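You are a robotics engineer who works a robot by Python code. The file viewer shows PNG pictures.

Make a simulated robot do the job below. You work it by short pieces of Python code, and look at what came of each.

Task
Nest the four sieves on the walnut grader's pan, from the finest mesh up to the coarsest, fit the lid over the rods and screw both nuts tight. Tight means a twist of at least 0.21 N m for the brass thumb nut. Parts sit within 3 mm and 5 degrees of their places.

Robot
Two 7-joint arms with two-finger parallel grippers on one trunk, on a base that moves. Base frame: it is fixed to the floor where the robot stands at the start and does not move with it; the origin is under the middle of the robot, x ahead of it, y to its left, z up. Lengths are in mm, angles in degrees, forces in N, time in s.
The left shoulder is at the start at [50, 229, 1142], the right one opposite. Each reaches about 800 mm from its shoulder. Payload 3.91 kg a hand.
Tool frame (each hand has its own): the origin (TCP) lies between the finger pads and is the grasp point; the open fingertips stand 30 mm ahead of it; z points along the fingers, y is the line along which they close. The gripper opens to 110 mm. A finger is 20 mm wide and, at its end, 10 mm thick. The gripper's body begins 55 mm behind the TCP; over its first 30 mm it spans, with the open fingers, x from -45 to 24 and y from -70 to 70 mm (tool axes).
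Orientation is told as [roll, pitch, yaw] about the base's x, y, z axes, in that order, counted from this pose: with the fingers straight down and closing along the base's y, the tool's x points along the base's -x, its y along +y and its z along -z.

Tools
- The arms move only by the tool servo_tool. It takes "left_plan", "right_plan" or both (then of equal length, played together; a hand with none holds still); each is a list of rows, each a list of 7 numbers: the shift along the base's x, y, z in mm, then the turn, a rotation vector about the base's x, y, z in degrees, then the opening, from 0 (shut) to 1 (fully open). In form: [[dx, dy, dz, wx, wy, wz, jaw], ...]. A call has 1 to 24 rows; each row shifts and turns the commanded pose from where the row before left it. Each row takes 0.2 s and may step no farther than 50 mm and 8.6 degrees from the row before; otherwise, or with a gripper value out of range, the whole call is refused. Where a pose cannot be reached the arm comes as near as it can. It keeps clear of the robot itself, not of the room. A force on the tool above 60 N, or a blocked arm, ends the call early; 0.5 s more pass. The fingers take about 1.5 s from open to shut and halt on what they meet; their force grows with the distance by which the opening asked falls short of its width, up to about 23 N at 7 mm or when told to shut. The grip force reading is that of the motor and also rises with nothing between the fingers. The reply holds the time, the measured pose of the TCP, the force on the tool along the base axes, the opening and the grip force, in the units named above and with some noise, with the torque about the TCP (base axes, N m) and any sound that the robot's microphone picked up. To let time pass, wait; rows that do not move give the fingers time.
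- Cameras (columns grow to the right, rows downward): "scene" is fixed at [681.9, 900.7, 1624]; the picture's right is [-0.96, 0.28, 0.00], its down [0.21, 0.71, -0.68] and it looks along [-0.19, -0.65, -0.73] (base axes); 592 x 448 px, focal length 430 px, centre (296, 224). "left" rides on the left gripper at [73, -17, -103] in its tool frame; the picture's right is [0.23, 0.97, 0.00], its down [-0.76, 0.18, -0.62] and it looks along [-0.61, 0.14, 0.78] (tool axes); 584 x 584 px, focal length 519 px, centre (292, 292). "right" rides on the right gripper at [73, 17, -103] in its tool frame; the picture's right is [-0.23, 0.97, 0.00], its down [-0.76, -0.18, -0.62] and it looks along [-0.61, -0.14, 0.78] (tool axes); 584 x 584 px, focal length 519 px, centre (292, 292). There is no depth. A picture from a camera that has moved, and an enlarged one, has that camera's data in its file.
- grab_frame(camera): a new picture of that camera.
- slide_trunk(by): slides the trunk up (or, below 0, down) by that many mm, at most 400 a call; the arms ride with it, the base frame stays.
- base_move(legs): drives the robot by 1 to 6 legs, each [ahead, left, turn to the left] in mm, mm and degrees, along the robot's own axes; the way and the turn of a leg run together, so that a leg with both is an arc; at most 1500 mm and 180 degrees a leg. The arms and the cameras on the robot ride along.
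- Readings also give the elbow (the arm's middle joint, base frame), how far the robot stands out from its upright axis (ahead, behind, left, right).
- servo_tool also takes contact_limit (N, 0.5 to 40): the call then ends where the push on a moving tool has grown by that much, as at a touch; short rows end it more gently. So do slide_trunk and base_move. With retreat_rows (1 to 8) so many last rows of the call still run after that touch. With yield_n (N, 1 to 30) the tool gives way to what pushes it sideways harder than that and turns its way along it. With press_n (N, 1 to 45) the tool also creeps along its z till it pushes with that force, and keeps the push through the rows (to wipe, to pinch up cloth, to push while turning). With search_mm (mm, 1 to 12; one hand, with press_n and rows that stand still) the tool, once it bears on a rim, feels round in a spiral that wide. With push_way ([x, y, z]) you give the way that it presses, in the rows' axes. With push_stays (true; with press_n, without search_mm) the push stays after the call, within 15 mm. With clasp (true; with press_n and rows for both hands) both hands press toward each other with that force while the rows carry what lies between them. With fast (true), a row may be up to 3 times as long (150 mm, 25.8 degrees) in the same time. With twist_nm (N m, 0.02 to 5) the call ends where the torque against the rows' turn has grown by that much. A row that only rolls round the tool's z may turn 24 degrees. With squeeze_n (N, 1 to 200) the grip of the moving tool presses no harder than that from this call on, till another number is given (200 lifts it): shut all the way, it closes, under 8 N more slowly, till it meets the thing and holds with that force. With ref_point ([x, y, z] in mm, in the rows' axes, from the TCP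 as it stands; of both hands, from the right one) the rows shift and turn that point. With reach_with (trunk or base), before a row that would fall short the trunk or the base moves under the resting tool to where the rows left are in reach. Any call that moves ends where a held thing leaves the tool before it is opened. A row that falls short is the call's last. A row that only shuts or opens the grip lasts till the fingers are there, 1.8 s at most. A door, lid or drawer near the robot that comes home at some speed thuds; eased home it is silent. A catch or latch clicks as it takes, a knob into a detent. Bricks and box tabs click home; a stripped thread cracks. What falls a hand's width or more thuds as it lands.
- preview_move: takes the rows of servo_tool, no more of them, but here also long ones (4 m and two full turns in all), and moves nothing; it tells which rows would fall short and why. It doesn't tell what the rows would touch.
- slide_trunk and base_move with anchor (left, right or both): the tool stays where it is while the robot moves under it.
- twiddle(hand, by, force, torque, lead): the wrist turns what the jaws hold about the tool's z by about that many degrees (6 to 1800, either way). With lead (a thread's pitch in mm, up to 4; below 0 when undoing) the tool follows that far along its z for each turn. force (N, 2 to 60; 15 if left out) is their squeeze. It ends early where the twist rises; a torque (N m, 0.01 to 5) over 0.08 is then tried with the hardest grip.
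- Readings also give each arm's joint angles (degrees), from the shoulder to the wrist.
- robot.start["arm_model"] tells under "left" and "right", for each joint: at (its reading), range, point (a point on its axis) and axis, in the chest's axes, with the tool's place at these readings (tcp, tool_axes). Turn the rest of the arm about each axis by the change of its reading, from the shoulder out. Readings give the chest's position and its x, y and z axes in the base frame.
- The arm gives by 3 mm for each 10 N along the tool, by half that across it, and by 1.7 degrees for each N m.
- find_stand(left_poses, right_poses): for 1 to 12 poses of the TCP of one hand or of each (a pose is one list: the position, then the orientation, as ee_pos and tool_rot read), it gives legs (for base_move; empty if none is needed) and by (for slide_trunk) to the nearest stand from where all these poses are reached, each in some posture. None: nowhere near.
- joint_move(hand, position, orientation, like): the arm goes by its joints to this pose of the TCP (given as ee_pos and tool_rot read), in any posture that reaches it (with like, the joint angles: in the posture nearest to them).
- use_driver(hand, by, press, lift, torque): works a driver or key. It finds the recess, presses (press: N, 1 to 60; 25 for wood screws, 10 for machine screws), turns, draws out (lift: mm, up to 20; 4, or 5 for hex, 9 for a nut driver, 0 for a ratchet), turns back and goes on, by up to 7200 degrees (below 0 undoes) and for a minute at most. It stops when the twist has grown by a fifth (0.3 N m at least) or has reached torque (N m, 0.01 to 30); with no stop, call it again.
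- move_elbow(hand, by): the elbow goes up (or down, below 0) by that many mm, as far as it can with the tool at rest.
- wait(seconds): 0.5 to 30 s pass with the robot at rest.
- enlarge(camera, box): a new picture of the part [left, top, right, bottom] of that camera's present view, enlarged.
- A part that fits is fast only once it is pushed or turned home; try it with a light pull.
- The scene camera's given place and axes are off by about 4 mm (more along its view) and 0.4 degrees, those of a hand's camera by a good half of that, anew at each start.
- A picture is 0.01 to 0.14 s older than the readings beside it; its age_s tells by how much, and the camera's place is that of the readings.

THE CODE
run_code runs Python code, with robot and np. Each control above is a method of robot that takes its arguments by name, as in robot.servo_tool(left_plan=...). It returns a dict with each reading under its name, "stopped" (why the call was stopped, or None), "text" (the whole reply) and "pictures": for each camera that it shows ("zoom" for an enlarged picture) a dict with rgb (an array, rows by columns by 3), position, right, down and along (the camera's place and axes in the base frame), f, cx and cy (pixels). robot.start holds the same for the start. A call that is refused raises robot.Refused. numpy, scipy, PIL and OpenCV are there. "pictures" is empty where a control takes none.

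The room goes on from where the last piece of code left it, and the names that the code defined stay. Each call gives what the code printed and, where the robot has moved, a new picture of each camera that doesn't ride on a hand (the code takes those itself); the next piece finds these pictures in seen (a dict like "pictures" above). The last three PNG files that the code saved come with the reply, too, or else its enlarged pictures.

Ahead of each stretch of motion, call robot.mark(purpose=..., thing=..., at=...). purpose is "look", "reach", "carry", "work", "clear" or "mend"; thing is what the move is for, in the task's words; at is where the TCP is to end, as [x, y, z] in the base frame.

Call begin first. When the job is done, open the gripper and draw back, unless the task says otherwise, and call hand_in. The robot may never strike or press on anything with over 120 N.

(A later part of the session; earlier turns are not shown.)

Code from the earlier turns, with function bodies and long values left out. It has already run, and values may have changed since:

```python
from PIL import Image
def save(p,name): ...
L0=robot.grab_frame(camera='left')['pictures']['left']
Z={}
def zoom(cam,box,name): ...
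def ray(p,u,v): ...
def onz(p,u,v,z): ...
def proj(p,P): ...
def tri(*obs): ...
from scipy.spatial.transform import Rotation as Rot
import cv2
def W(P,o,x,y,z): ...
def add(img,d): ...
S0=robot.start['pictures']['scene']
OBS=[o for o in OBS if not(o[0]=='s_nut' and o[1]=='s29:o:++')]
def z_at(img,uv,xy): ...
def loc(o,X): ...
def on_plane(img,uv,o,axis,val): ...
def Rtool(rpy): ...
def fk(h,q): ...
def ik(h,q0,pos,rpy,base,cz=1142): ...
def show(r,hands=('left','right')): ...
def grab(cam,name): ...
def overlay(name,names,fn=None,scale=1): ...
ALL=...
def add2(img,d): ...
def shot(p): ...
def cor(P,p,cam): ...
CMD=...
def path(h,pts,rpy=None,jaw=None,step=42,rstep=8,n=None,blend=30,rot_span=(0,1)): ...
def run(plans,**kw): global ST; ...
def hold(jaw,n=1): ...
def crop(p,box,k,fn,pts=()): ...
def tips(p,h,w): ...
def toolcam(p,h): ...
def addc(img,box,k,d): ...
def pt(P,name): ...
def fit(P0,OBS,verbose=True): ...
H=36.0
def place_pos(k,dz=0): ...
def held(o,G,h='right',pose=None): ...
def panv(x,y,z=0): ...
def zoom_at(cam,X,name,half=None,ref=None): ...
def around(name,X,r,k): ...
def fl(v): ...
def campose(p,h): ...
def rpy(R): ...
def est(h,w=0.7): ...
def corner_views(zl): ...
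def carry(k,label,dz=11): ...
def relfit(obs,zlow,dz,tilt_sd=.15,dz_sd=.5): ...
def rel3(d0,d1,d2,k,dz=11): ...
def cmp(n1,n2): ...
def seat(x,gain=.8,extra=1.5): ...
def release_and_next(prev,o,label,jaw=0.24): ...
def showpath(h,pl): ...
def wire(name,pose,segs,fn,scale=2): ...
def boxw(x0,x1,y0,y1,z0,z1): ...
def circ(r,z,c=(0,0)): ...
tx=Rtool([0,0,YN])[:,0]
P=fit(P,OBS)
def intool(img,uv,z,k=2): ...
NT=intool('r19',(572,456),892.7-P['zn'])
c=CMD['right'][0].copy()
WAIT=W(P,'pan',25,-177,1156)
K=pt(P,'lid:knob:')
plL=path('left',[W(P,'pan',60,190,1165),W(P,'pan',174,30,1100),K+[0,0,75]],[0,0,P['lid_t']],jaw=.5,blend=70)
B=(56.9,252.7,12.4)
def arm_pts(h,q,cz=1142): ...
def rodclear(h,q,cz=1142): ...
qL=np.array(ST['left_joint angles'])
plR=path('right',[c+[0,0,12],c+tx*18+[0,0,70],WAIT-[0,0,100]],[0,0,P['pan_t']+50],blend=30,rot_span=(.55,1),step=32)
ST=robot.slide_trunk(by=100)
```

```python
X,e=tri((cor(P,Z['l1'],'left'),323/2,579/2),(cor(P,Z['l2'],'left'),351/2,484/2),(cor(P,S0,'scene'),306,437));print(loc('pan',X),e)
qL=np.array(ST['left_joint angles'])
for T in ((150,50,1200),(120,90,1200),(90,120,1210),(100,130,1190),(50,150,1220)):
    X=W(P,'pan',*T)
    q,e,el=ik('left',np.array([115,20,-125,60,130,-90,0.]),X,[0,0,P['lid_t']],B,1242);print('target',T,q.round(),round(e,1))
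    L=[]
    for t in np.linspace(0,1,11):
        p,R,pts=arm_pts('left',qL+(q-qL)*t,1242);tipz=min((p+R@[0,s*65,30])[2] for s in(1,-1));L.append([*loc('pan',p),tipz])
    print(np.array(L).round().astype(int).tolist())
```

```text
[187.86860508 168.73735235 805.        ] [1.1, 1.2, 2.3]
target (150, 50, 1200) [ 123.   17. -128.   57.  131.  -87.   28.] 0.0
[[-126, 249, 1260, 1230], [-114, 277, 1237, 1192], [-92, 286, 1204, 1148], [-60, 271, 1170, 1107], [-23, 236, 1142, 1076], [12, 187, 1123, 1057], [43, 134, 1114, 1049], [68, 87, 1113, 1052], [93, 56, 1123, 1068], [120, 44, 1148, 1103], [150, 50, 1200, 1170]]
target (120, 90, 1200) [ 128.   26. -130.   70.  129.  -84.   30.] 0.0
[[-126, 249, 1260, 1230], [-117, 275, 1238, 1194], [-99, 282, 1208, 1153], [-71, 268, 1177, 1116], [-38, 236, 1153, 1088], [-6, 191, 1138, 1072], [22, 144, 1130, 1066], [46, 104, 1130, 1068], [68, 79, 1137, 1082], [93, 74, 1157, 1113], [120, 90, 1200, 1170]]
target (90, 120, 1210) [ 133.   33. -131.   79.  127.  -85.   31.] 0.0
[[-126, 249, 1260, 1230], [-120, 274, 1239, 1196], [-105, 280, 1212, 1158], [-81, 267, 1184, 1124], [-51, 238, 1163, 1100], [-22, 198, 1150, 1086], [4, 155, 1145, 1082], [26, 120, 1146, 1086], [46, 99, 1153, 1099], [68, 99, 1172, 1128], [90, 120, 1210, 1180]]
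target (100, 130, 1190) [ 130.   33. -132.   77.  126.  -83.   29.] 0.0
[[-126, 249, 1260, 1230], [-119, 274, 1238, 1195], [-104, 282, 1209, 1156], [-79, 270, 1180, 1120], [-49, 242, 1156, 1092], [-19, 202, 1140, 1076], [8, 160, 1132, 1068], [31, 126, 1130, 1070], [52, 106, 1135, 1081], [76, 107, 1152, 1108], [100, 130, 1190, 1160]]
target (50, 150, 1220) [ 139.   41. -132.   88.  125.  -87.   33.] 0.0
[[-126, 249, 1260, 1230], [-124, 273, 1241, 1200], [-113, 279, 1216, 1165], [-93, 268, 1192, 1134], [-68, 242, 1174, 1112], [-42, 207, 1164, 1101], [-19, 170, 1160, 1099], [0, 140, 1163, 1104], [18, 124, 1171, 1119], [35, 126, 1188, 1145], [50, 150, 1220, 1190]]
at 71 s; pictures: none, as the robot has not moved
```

```python
X=W(P,'pan',-5,165,1230)
q,e,el=ik('left',np.array([120,20,-135,60,135,-85,0.]),X,[0,0,P['lid_t']],B,1242);print(q.round(),e)
L=[]
for t in np.linspace(0,1,11):
    p,R,pts=arm_pts('left',qL+(q-qL)*t,1242);tipz=min((p+R@[0,s*65,30])[2] for s in(1,-1));L.append([*loc('pan',p),tipz])
print(np.array(L).round().astype(int).tolist())
assert min(l[3] for l in L)>1110
robot.mark(purpose='reach',thing='lid',at=fl(K+[0,0,9]))
ST=robot.joint_move(hand='left',position=fl(X),orientation=[0,0,float(P['lid_t'])],like=fl(q));print(ST['text'])
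CMD['left']=[X,Rtool([0,0,P['lid_t']])]
est('left',0)
grab('left','l3');overlay('l3',[n for n in ALL if n[0] in 'pl'],scale=2)
plL=path('left',[W(P,'pan',165,15,1160),K+[0,0,150],K+[0,0,85]],[0,0,P['lid_t']],jaw=.5,blend=70)
showpath('left',plL)
print(len(plL),robot.preview_move(left_plan=plL+[[0,0,-76,0,0,0,.5]])['text'])
```

```text
[ 155.   43. -147.  101.  131.  -82.   32.] 0.011221378020681266
[[-126, 249, 1260, 1230], [-128, 269, 1239, 1198], [-120, 268, 1215, 1163], [-103, 249, 1193, 1135], [-81, 217, 1180, 1118], [-62, 178, 1174, 1111], [-47, 142, 1174, 1112], [-35, 117, 1177, 1119], [-24, 110, 1184, 1133], [-13, 126, 1199, 1158], [-5, 165, 1230, 1200]]
clock: 76.5
left_ee_pos: [411.4, 626.8, 1229.5]
left_tool_rot: [0.0, 0.1, 12.5]
left_ft_force: [0.5, -0.5, 0.7]
left_ft_torque: [0.0, 0.01, 0.0]
left_grip_width: 110.1
left_gripper_force: 0.0
left_joint angles: [148.6, 48.9, -135.8, 100.4, 124.4, -88.4, 36.1]
left_elbow: [130.2, 733.6, 1416.8]
right_ee_pos: [513.7, 300.1, 1155.6]
right_tool_rot: [0.0, 0.2, 63.0]
right_ft_force: [0.8, -0.2, -1.3]
right_ft_torque: [-0.01, 0.01, -0.01]
right_grip_width: 29.1
right_gripper_force: 23.2
right_joint angles: [101.6, 21.5, -86.5, 90.9, -78.9, 97.7, -160.2]
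right_elbow: [459.3, 7.0, 1301.1]
trunk travel left (down, up): [-462.0, 41.0]
robot x, y, heading: [56.1, 252.8, 12.2]
stands out: [516.0, 295.0, 528.0, 383.0]
chest position: [56.8, 251.4, 1242.0]
chest axes: [[0.9767, 0.2146, -0.0002], [-0.2146, 0.9767, 0.0], [0.0002, 0.0, 1.0]]
cam [ 411.3  627.7 1229.6] [ 0.02 -0.02 12.47] read [411.4, 626.8, 1229.5] [0.0, 0.1, 12.5] cmd [ 410.8  627.3 1230. ] [ 0.    0.   12.63]
[   4  157 1226] [  25  138 1218] [  53  114 1206] [  81   89 1194] [ 109   64 1183] [ 136   40 1169] [ 158   20 1145] [ 169    8 1109] [ 172    3 1071] [ 174    0 1032] [ 174    0 1003] [174   0 990] 12 every row is in reach
at 76 s; pictures: scene, l3.png
```

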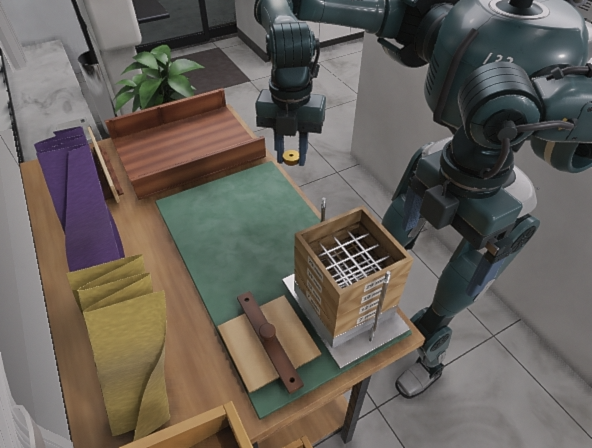

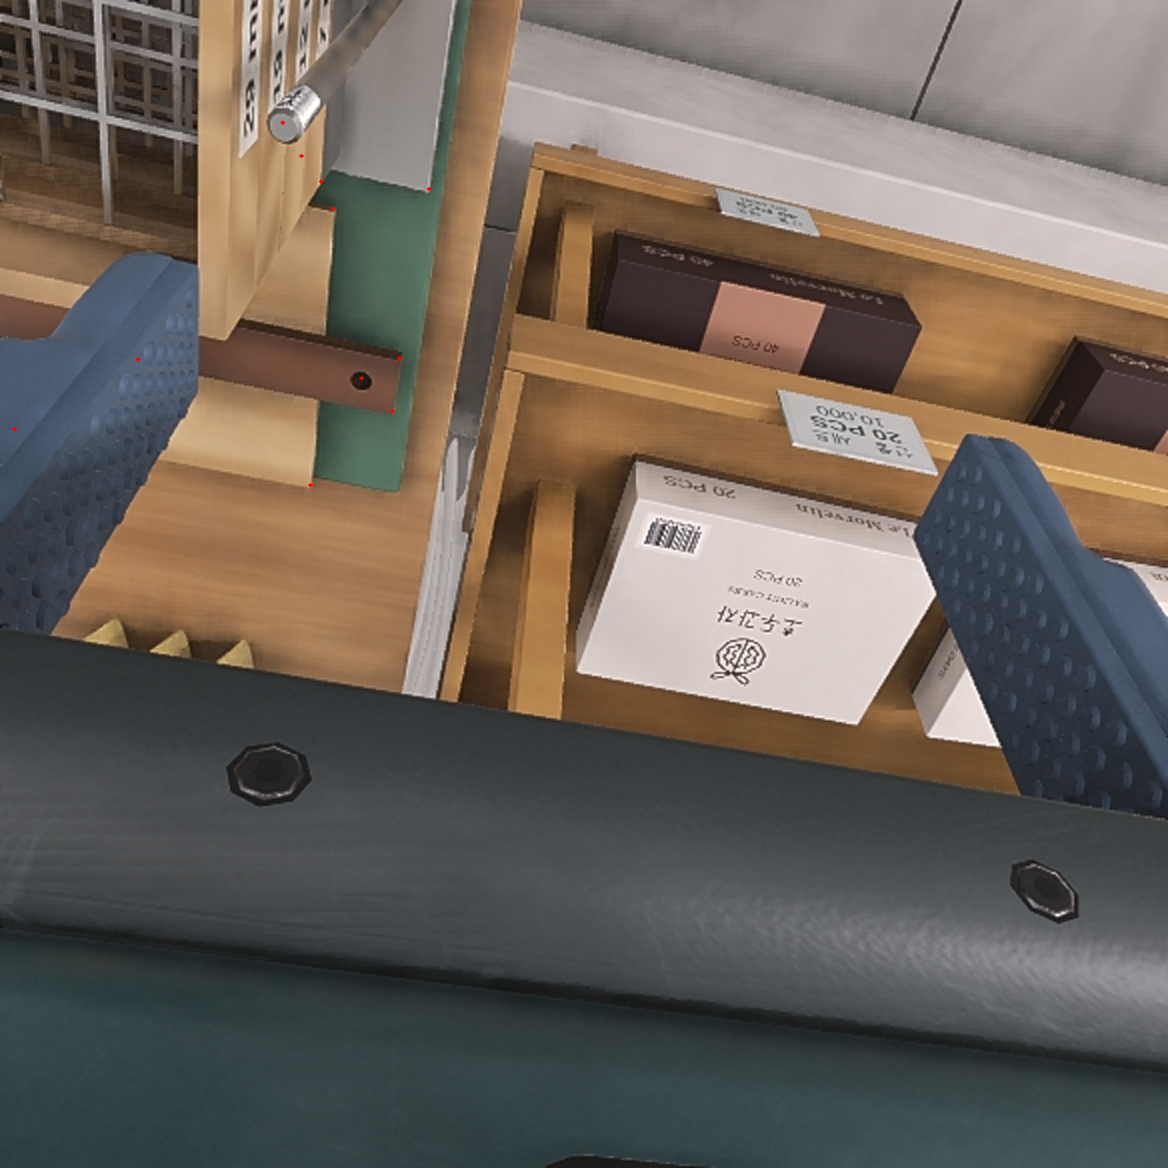

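```python
add2('l3',{'pan:rodt:+':(285,125),'pan:base:++':(430,190),'lid:hole:+':(361,381),'lid:o:++':(311,486),'lid:o:-+':(333,211),'lid:bar:++':(393,412)})
add2('l2',{'pan:base:-+':(259,21),'pan:base:++':(248,364),'lid:hole:+':(203,512),'lid:o:++':(171,593),'pan:rodb:+':(213,201)})
add2('r20',{'pan:rodt:-':(988,457),'pan:rodb:-':(801,137),'pan:base:+-':(616,283)})
P=fit(P,OBS,False)
tc=toolcam(L0,'left')
def hous(d0,d1,w=15,hh=13):
    f=lambda a,b,c:tc['position']+a*tc['right']+b*tc['down']-c*tc['along']
    return [[f(*p) for p in s] for s in boxw(-w,w,-hh,hh,d0,d1)]
zoom('scene',[440,120,580,260],'s_lh2')
wire('s_lh2',(np.array([411.3,627.2,1229.5]),Rtool([0,0,12.5])),hous(0,20)+boxw(-23,23,-60,60,-55,-100),'a.png')
wire('s_lh',(np.array([303.4,372.1,1162.5]),Rtool([0,0,.1])),hous(0,20),'b.png',3)
```

```text
at 76 s; pictures: s_lh2.png, a.png, b.png
```

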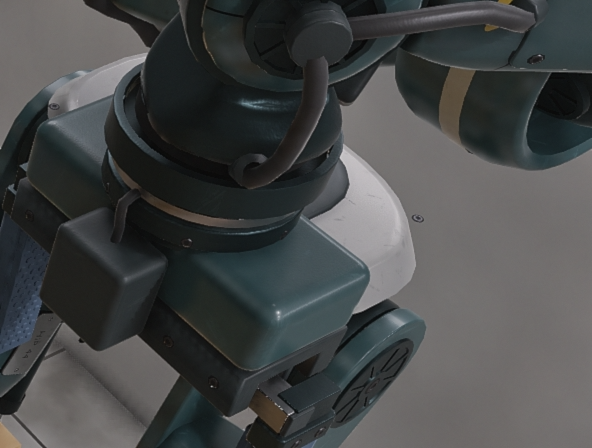

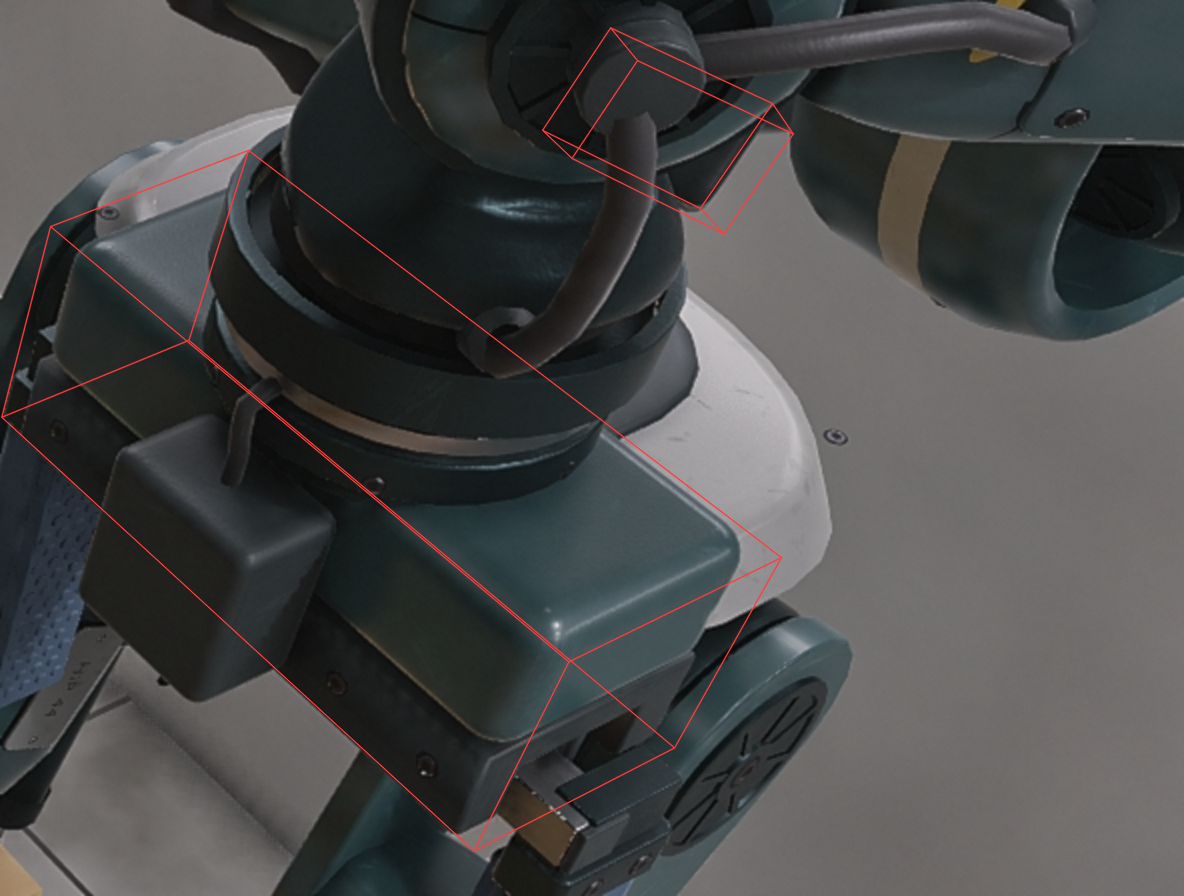

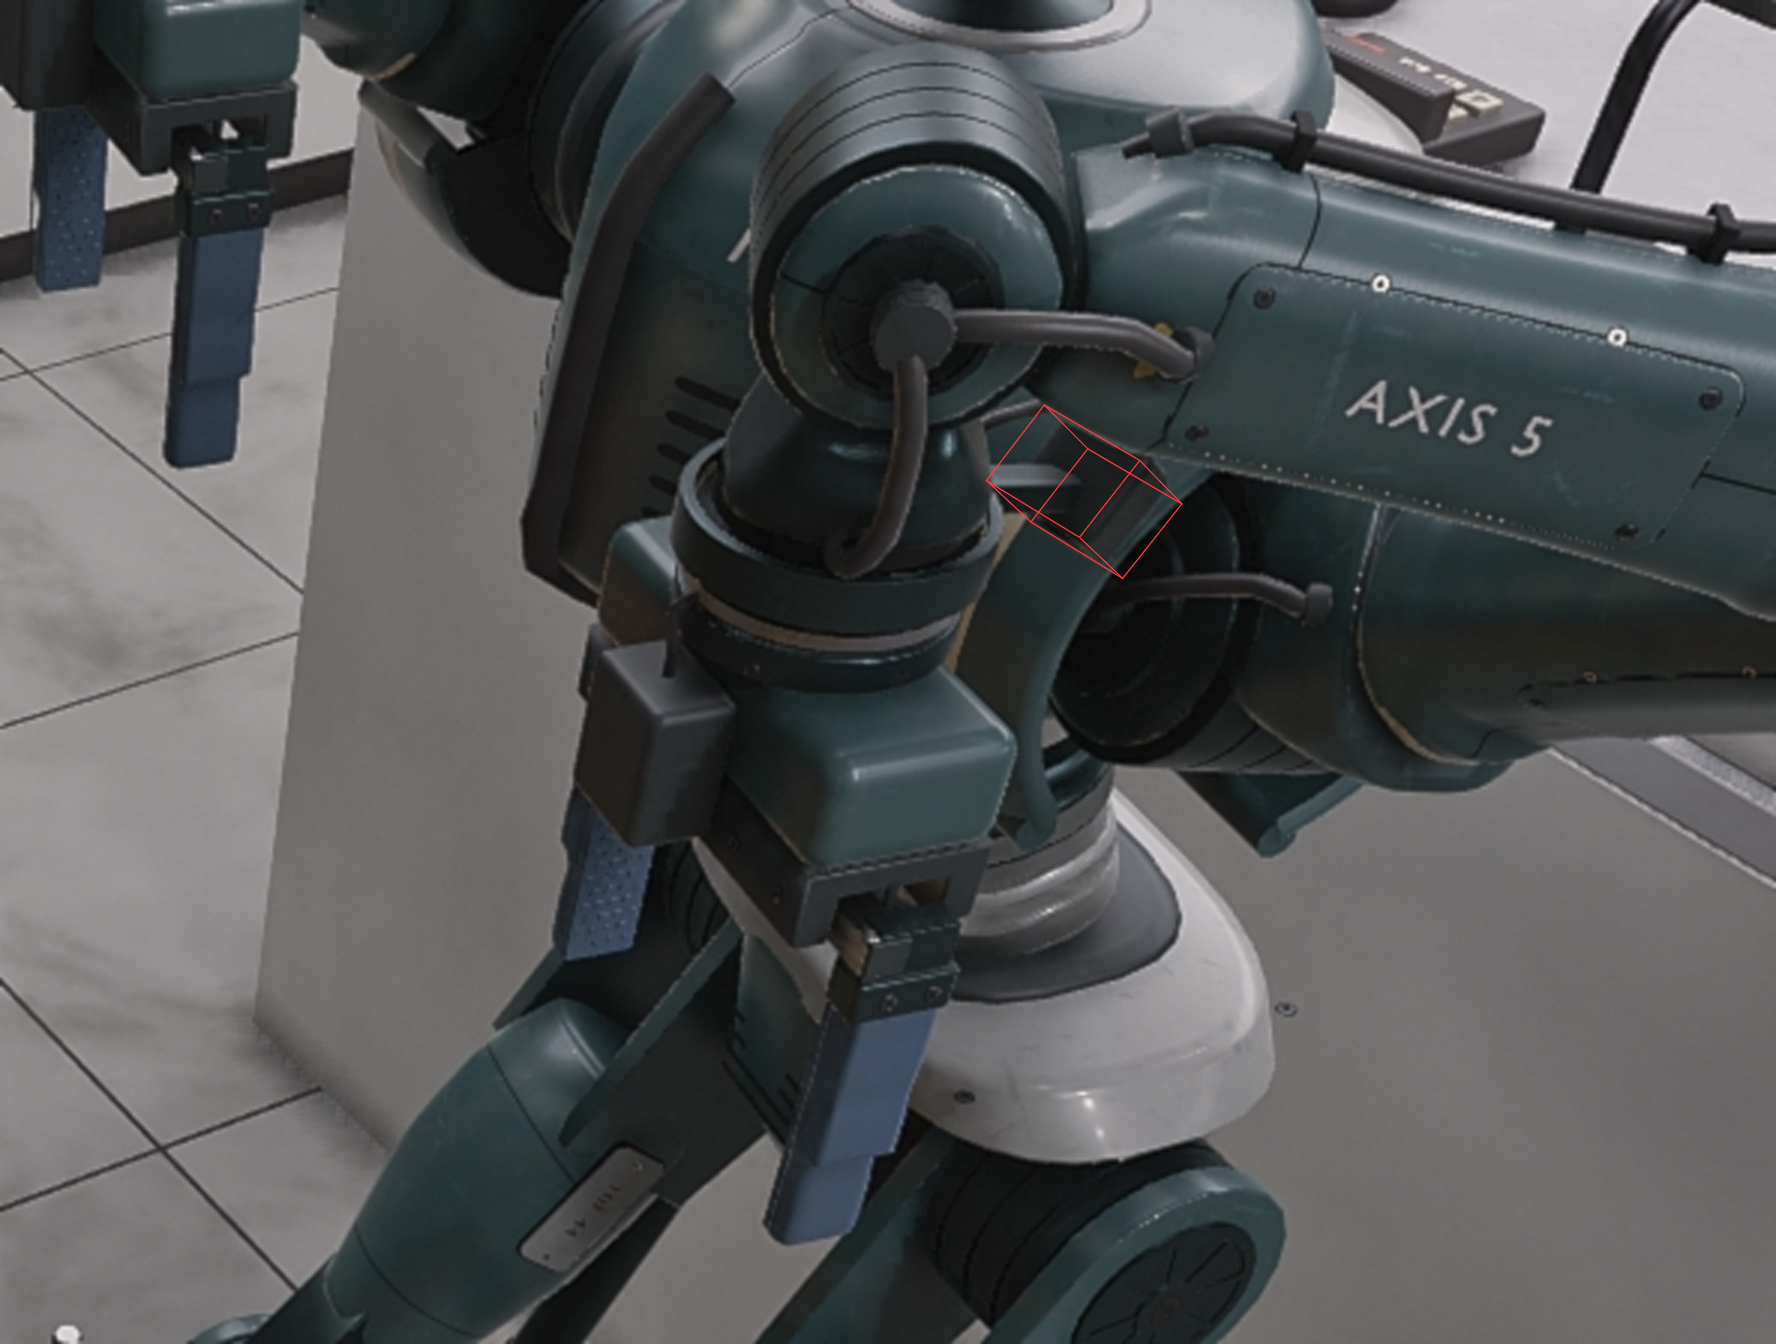

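```python
K=pt(P,'lid:knob:');YL=P['lid_t']+30
plL=path('left',[W(P,'pan',165,15,1160),K+[0,0,150],K+[0,0,65]],[0,0,YL],jaw=.46,blend=70,rot_span=(0,.8))
print(robot.preview_move(left_plan=plL+[[0,0,-56,0,0,0,.5]])['text'])
run({'left':plL})
print('rod clearance',rodclear('left',ST['left_joint angles'],ST['chest position'][2]),ST['chest position'])
est('left',0)
grab('left','l4');overlay('l4',[n for n in ALL if n[0] in 'l'],scale=2)
```

```text
every row is in reach
stopped: None clock 79.3
left ee_pos=[622.4, 507.8, 969.6] tool_rot=[0.0, 0.2, 42.5] ft_force=[-0.5, 0.5, -0.4] ft_torque=[0.0, -0.02, 0.02] grip_width=50.6 gripper_force=0.1 joint angles=[94.1, 9.8, -122.5, 47.9, 115.7, -70.2, 62.4] elbow=[351.5, 588.7, 1253.6]
cmd {'left': array([621.9, 505.6, 969.7])}
["left joints allow a turn about the tool's z of: [230.0, -110.0]"]
rod clearance 133.94612754972005 [56.9, 251.5, 1244.1]
cam [623.3 507.2 970. ] [ 0.07  0.22 42.5 ] read [622.4, 507.8, 969.6] [0.0, 0.2, 42.5] cmd [621.9 505.6 969.7] [ 0.    0.   42.62]
at 79 s; pictures: scene, l4.png
```

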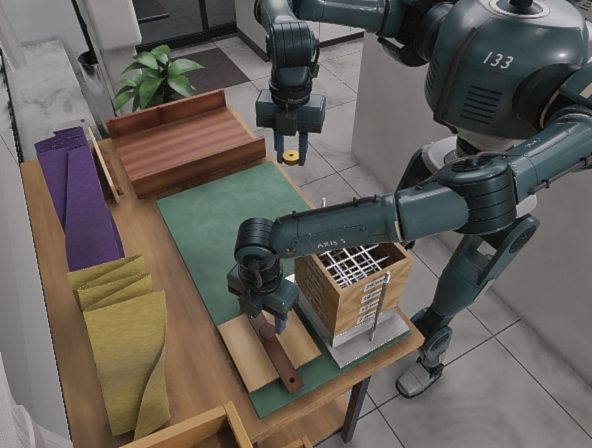

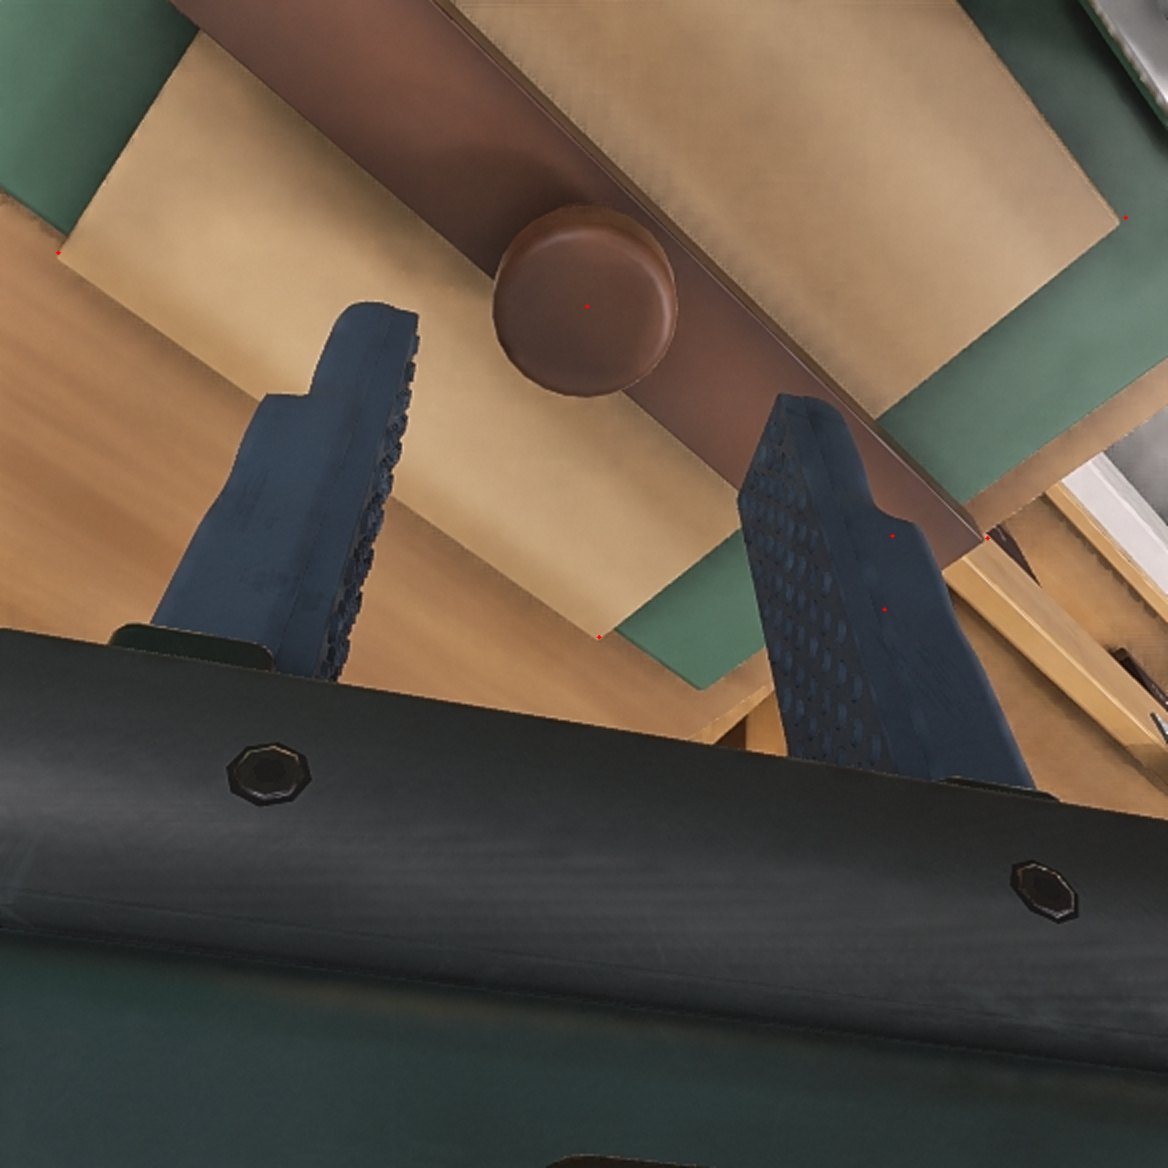

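```python
a,b,cc=[intool('l4',uv,969.8-P['zl']) for uv in((57,258),(1120,224),(599,639))]
ctr=(a+b)/2;print(a,b,cc,ctr,np.linalg.norm(a-cc),np.linalg.norm(b-cc))
d=Rtool([.03,.2,42.5])@ctr;d[2]=P['zbar']+34-969.8;print(d)
t=CMD['left'][0]+d
run({'left':path('left',[t],[0,-.15,YL+.1],jaw=.42,step=20)})
print('rod clearance',rodclear('left',ST['left_joint angles'],ST['chest position'][2]))
grab('left','l5')
assert not ST['stopped'] and np.linalg.norm(ST['left_ft_force'])<3
run({'left':hold(0,2)})
GL=est('left',0)
grab('left','l6');overlay('l6',[n for n in ALL if n[0] in 'l'],scale=2)
```

```text
[ -27.07503247 -102.66006792   99.48827858] [ 27.97448153 101.09223277  99.48827858] [-101.09074797   27.43369778   99.48827858] [ 0.44972453 -0.78391758 99.48827858] 149.675362086113 148.60488970239413
[ -0.09319741  -1.07800518 -55.23853395]
stopped: None clock 80.4
left ee_pos=[621.7, 505.4, 915.7] tool_rot=[-0.1, -0.3, 42.6] ft_force=[-0.1, -0.1, 0.0] ft_torque=[-0.02, 0.0, 0.03] grip_width=45.8 gripper_force=0.0 joint angles=[88.4, 7.3, -125.0, 43.7, 115.6, -65.2, 61.4] elbow=[353.1, 574.0, 1221.4]
cmd {'left': array([621.8, 504.5, 914.4])}
["left joints allow a turn about the tool's z of: [230.0, -110.0]"]
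rod clearance 94.86023582091914
stopped: None clock 81.4
left ee_pos=[621.7, 505.5, 916.1] tool_rot=[0.0, -0.4, 42.6] ft_force=[-0.2, 0.0, 0.7] ft_torque=[0.05, -0.02, -0.01] grip_width=30.6 gripper_force=23.3 joint angles=[88.4, 7.4, -125.0, 43.7, 115.6, -65.2, 61.4] elbow=[352.5, 576.5, 1222.1]
cmd {'left': array([621.8, 504.5, 914.4])}
["left joints allow a turn about the tool's z of: [230.0, -110.0]"]
cam [622.7 505.2 915.6] [ 2.000e-02 -3.900e-01  4.264e+01] read [621.7, 505.5, 916.1] [0.0, -0.4, 42.6] cmd [621.8 504.5 914.4] [ 0.   -0.15 42.72]
at 81 s; pictures: scene, l5.png, l6.png
```

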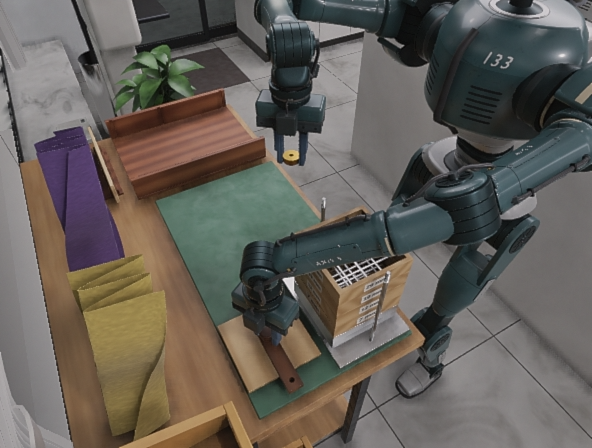

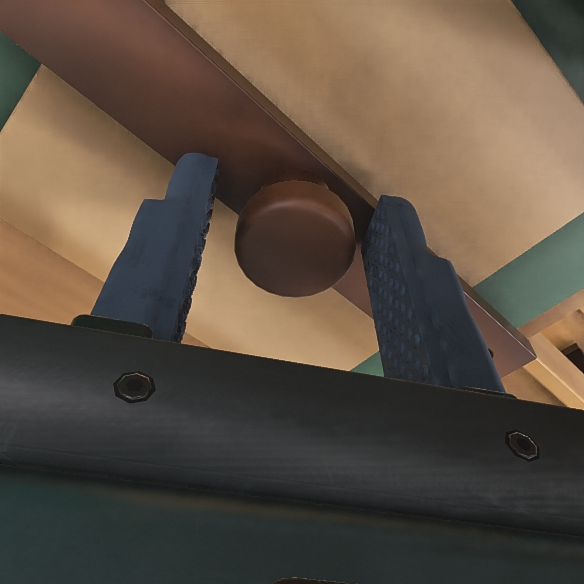

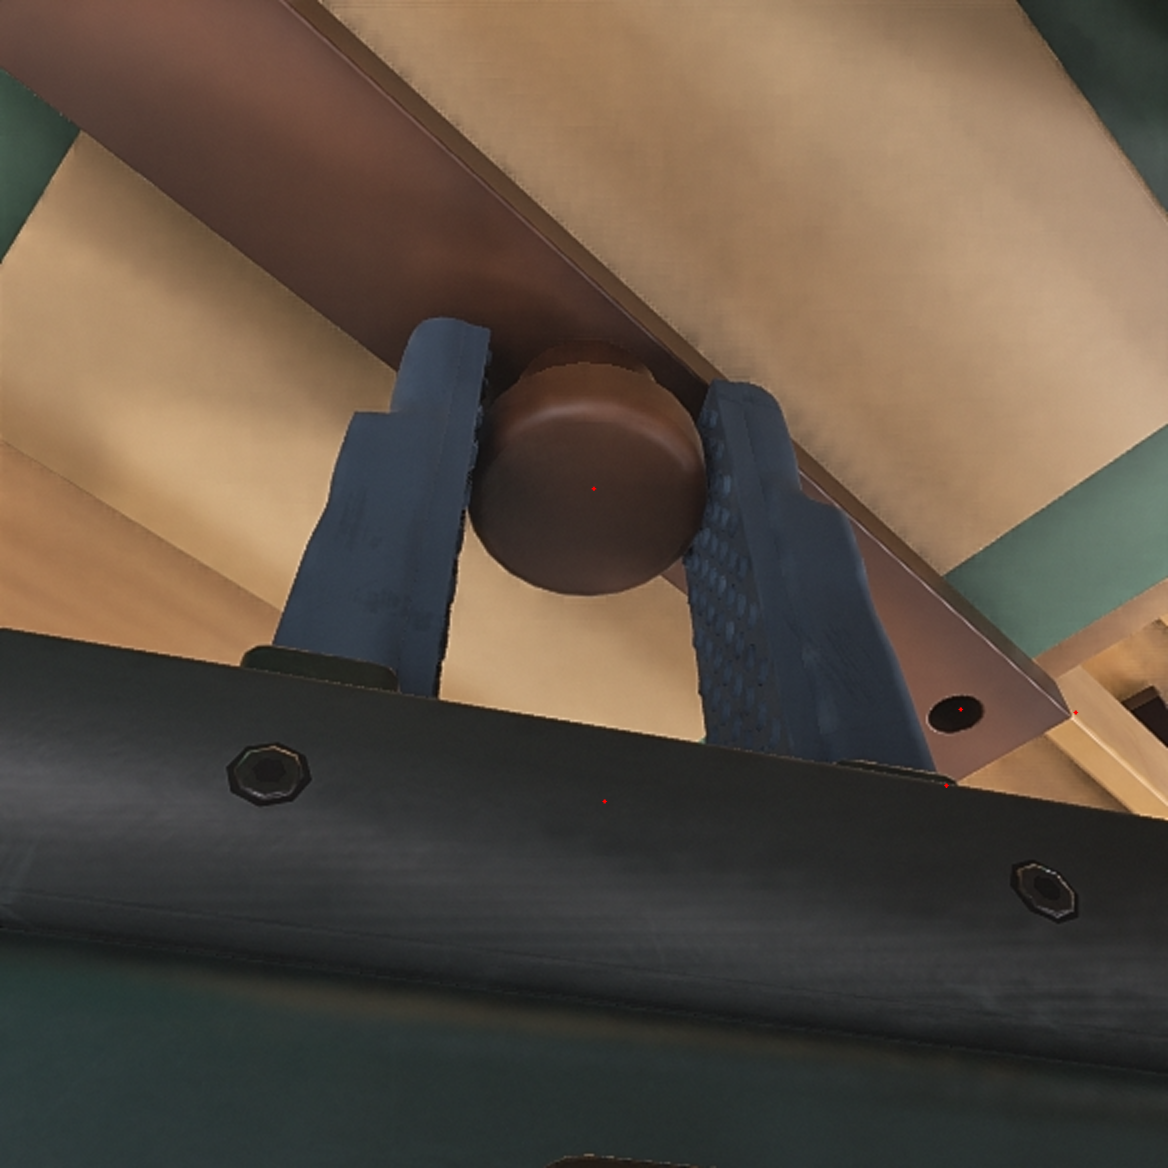

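```python
RB=[400,110,584,294]
zoom('right',RB,'r_ref')
zoom_at('scene',pt(P,'pan:rodt:+'),'s_refp')
c=CMD['left'][0].copy()
robot.mark(purpose='carry',thing='lid',at=fl(W(P,'pan',0,0,1104)))
t=W(P,'pan',0,0,1137)+(c-K)*[1,1,0]*.5
plL=path('left',[[c[0],c[1],1160],W(P,'pan',25,0,1160),t],[0,-.3,P['pan_t']+30.1],blend=38,step=32)
showpath('left',plL)
pv=robot.preview_move(left_plan=plL)['text'];print(pv)
if 'every row' in pv: run({'left':plL})
pm,Rm=est('left',0);est('right',0);print(ST['chest position'])
grab('left','l7')
zoom('right',RB,'r_now')
zoom_at('scene',pt(P,'pan:rodt:+'),'s_nowp')
def side(names,fn,k=1):
    Image.fromarray(np.hstack([cv2.resize(np.asarray(Z[n]['rgb']).astype(np.uint8),None,fx=k,fy=k,interpolation=cv2.INTER_CUBIC) for n in names])).save(fn)
side(['l6','l7'],'c.png');side(['r_ref','r_now'],'a.png');side(['s_refp','s_nowp'],'b.png')
```

```text
[174  -1 925] [174  -1 948] [174  -1 980] [ 174   -1 1011] [ 174   -1 1042] [ 174   -1 1073] [ 174   -1 1105] [ 172   -1 1136] [ 152   -1 1158] [ 121   -1 1160] [  90   -1 1160] [  58    0 1160] [  27    0 1156] [   8    0 1144] [   0   -1 1137] every row is in reach
stopped: None clock 84.9
left ee_pos=[454.1, 467.3, 1138.6] tool_rot=[0.0, -0.4, 42.6] ft_force=[-0.4, -0.6, -1.2] ft_torque=[0.01, -0.02, 0.03] grip_width=30.6 gripper_force=23.2 joint angles=[127.5, 30.3, -121.3, 104.2, 119.0, -74.1, 91.1] elbow=[242.8, 674.7, 1398.8]
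cmd {'left': array([ 452. ,  467.1, 1137. ])}
["left joints allow a turn about the tool's z of: [270.0, -90.0]"]
cam [ 453.3  468.5 1138.8] [ 0.06 -0.49 42.72] read [454.1, 467.3, 1138.6] [0.0, -0.4, 42.6] cmd [ 452.   467.1 1137. ] [-0.   -0.3  42.83]
cam [ 513.4  299.5 1156.6] [4.00e-02 8.00e-02 6.31e+01] read [513.8, 300.2, 1155.6] [0.0, 0.1, 63.0] cmd [ 515.4  300.3 1156. ] [ 0.    0.   62.72]
[57.0, 251.5, 1242.5]
at 85 s; pictures: scene, c.png, a.png, b.png
```

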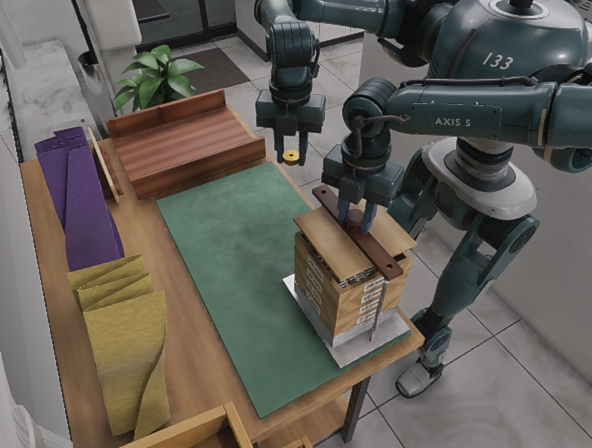

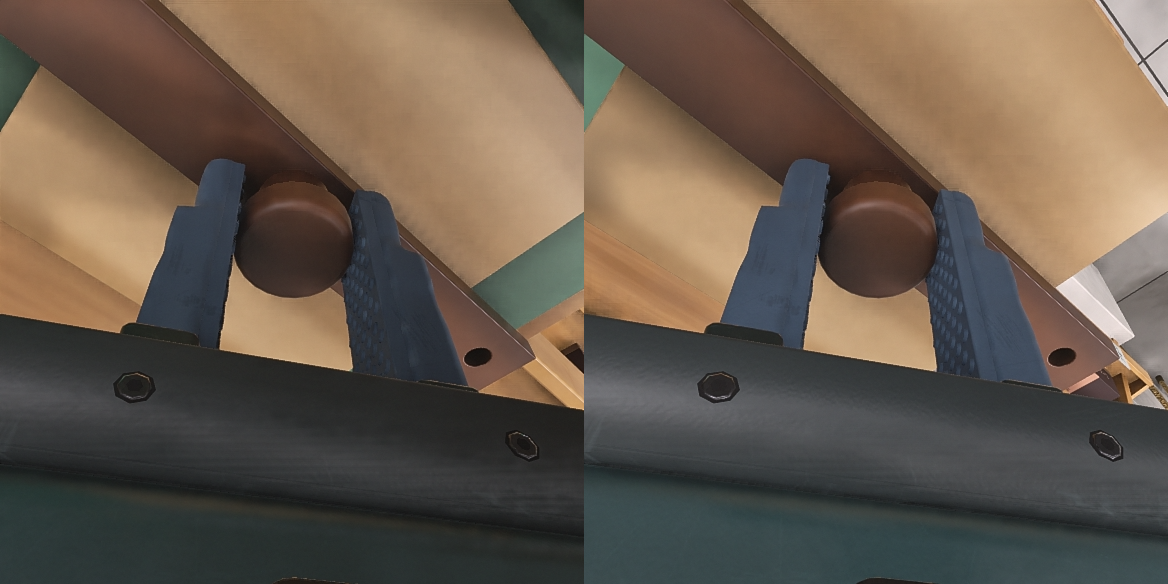

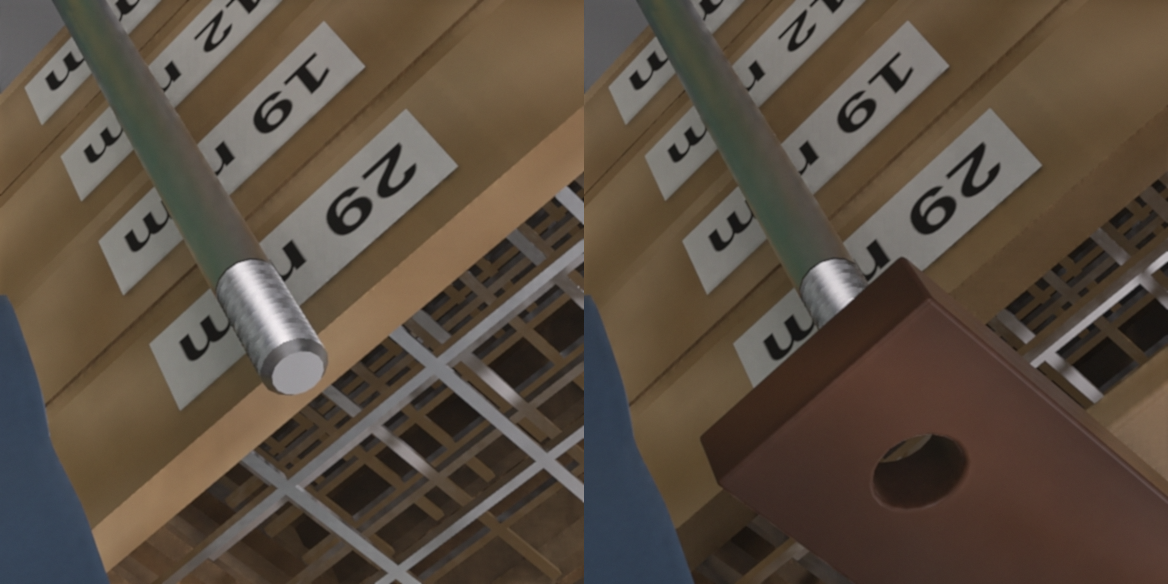

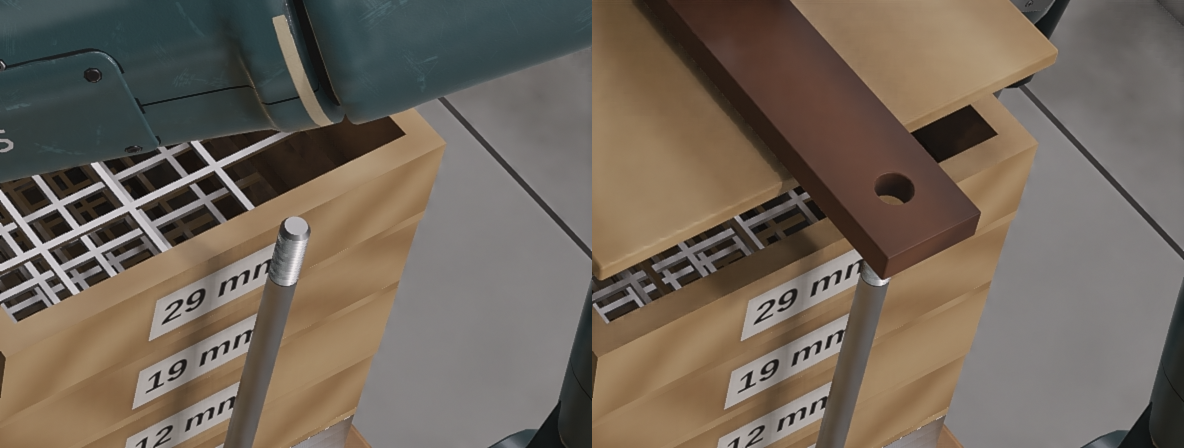

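```python
zoom('scene',[280,170,360,260],'s_nowm')
Z['s_nowm2']=Z['s_nowm'];overlay('s_nowm2',['pan:rodt:-',W(P,'pan',0,-P['ry'],1103.5)],scale=2)
zb=P['zbar']+pm[2]-GL[0][2];print(zb)
print(on_plane('r_now',(296,372),'pan',2,P['zr']),on_plane('r_now',(336,471),'pan',2,zb))
print(on_plane('s_nowp',(295,225),'pan',2,P['zr']),on_plane('s_nowp',(302.5,189),'pan',2,zb))
print(on_plane('s_nut',(316,43),'pan',2,P['zr']))
```

```text
1103.4297255279869
[-4.000e-01 -9.560e+01  1.086e+03] [   1.7  -94.1 1103.4]
[4.000e-01 9.570e+01 1.086e+03] [   2.    96.4 1103.4]
[ 1.000e-01 -9.630e+01  1.086e+03]
at 85 s; pictures: s_nowm.png, s_nowm2.png
```

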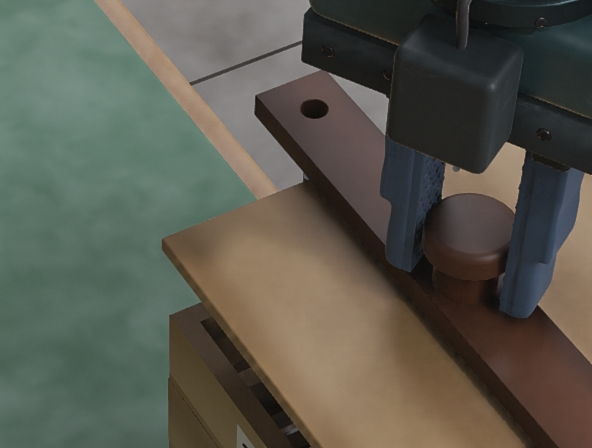

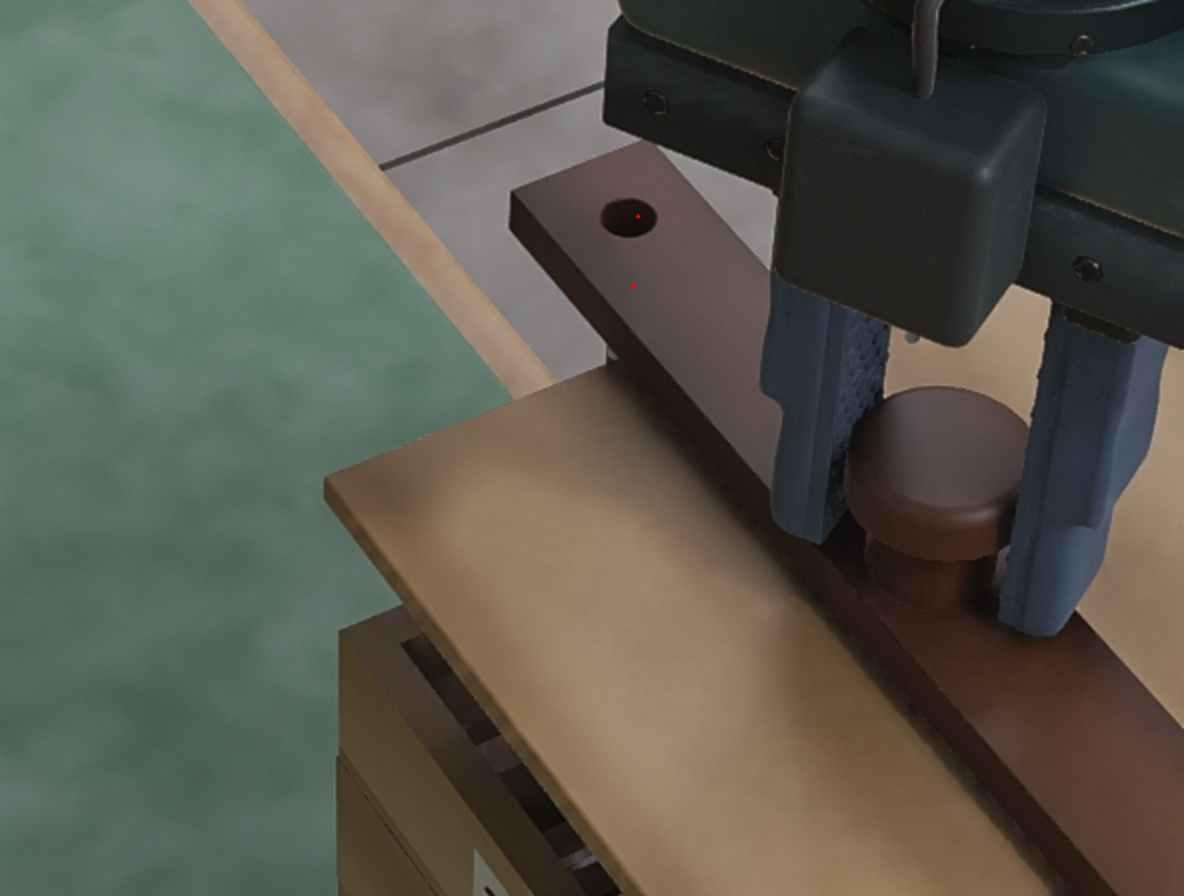

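```python
d=panv(-1.8,-0.8,-3.5)
run({'left':[[*fl(d),0,0,0,0]]})
pm,Rm=est('left',0)
zoom('right',RB,'r_now');zoom_at('scene',pt(P,'pan:rodt:+'),'s_nowp');zoom('scene',[280,170,360,260],'s_nowm')
def track(n0,n1,uv,r=30,s=40):
    a,b=[np.asarray(Z[n]['rgb']).astype(np.float32) for n in(n0,n1)];u,v=int(uv[0]),int(uv[1])
    m=cv2.matchTemplate(b[v-r-s:v+r+s+1,u-r-s:u+r+s+1],a[v-r:v+r+1,u-r:u+r+1],cv2.TM_CCOEFF_NORMED)
    m=cv2.resize(m,None,fx=5,fy=5,interpolation=cv2.INTER_CUBIC);_,mx,_,l=cv2.minMaxLoc(m)
    return np.array(uv)+(np.array(l)-2)/5-s,mx
print(track('r_ref','r_now',(290,90)),track('s_nowm2','s_nowm',(314.3,108.8)))
side(['r_now'],'a.png');side(['s_nowm','s_nowp'],'b.png')
```

```text
stopped: None clock 85.5
left ee_pos=[452.4, 464.6, 1135.0] tool_rot=[0.0, -0.3, 42.7] ft_force=[-0.3, -0.2, -1.2] ft_torque=[0.03, -0.02, 0.03] grip_width=30.6 gripper_force=23.1 joint angles=[127.3, 30.3, -121.4, 104.9, 118.7, -73.5, 91.7] elbow=[242.8, 674.7, 1398.8]
cmd {'left': array([ 450.4,  466. , 1133.5])}
["left joints allow a turn about the tool's z of: [270.0, -90.0]"]
cam [ 452.5  467.1 1137. ] [ 1.000e-02 -4.200e-01  4.268e+01] read [452.4, 464.6, 1135.0] [0.0, -0.3, 42.7] cmd [ 450.4  466.  1133.5] [-0.   -0.3  42.83]
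(array([290.8,  89.6]), 1.0046806335449219) (array([316.9, 112. ]), 0.9924154281616211)
at 85 s; pictures: scene, s_nowm.png, a.png, b.png
```

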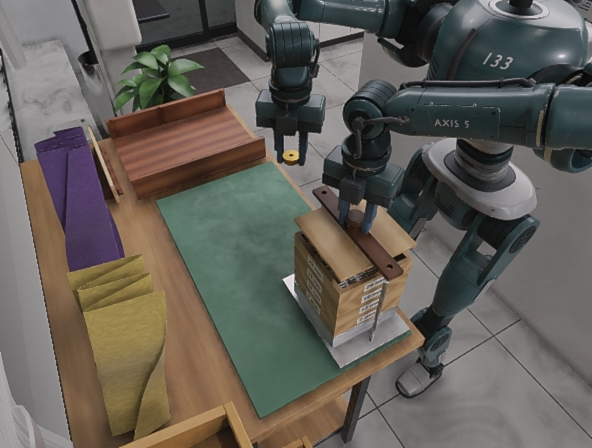

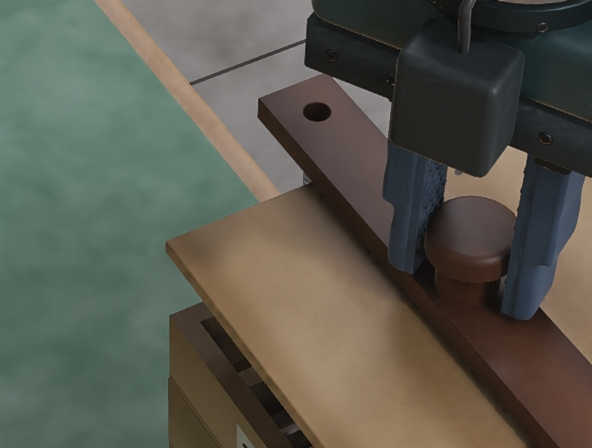

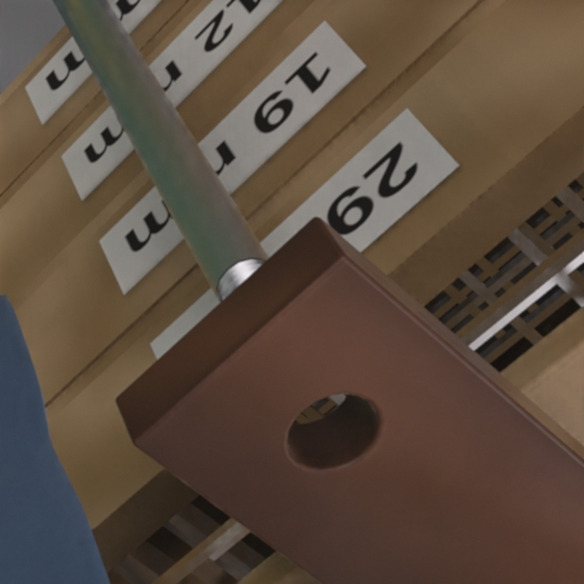

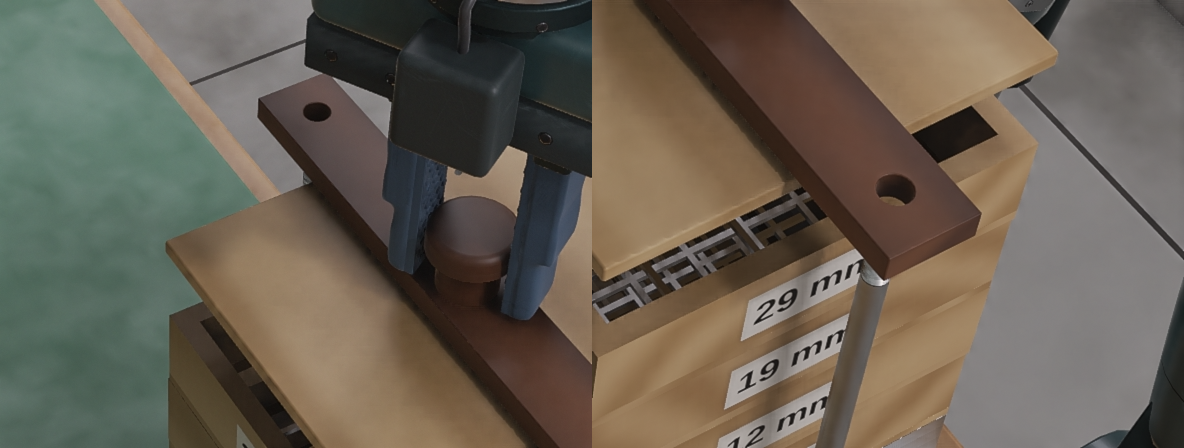

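```python
best=None
for zb in np.arange(1098,1104,.1):
    a=on_plane('r_now',(334,431),'pan',2,zb)-on_plane('r_now',(296.8,371.6),'pan',2,P['zr'])
    b=on_plane('s_nowm',(316.9,112),'pan',2,zb)-on_plane('s_nut',(316,43),'pan',2,P['zr'])
    e=np.linalg.norm((a-b)[:2])
    if best is None or e<best[0]: best=(e,zb,a,b,on_plane('s_nowp',(303.8,190),'pan',2,zb)-on_plane('s_nowp',(295,225),'pan',2,P['zr']))
print(best)
om=(best[2]+best[3])/2;op=best[4];zb=best[1]
if max(np.abs(om[:2]).max(),np.abs(op[:2]).max())<0.8:
    d=panv(*(-(om+op)[:2]/2+[-0.1,0.1]))
    togo=zb-(P['zp']+4*H+16);print('to go',togo)
    pl=[[float(d[0]),float(d[1]),-2.5,0,0,0,0]]+[[0,0,-2.5,0,0,0,0]]*3+[[0,0,-float(togo-10-6)/4,0,0,0,0]]*4+[[0,0,-2.5,0,0,0,0]]*3
    run({'left':pl},contact_limit=6)
    est('left',0)
    grab('right','r21');zoom('scene',[280,175,420,315],'s_h');grab('left','l8')
```

```text
(np.float64(0.282842712474621), np.float64(1100.4999999999977), array([-0.4, -0.8, 14.5]), array([-0.2, -1. , 14.5]), array([-0.2, -0.4, 14.5]))
at 85 s; pictures: none, as the robot has not moved
```

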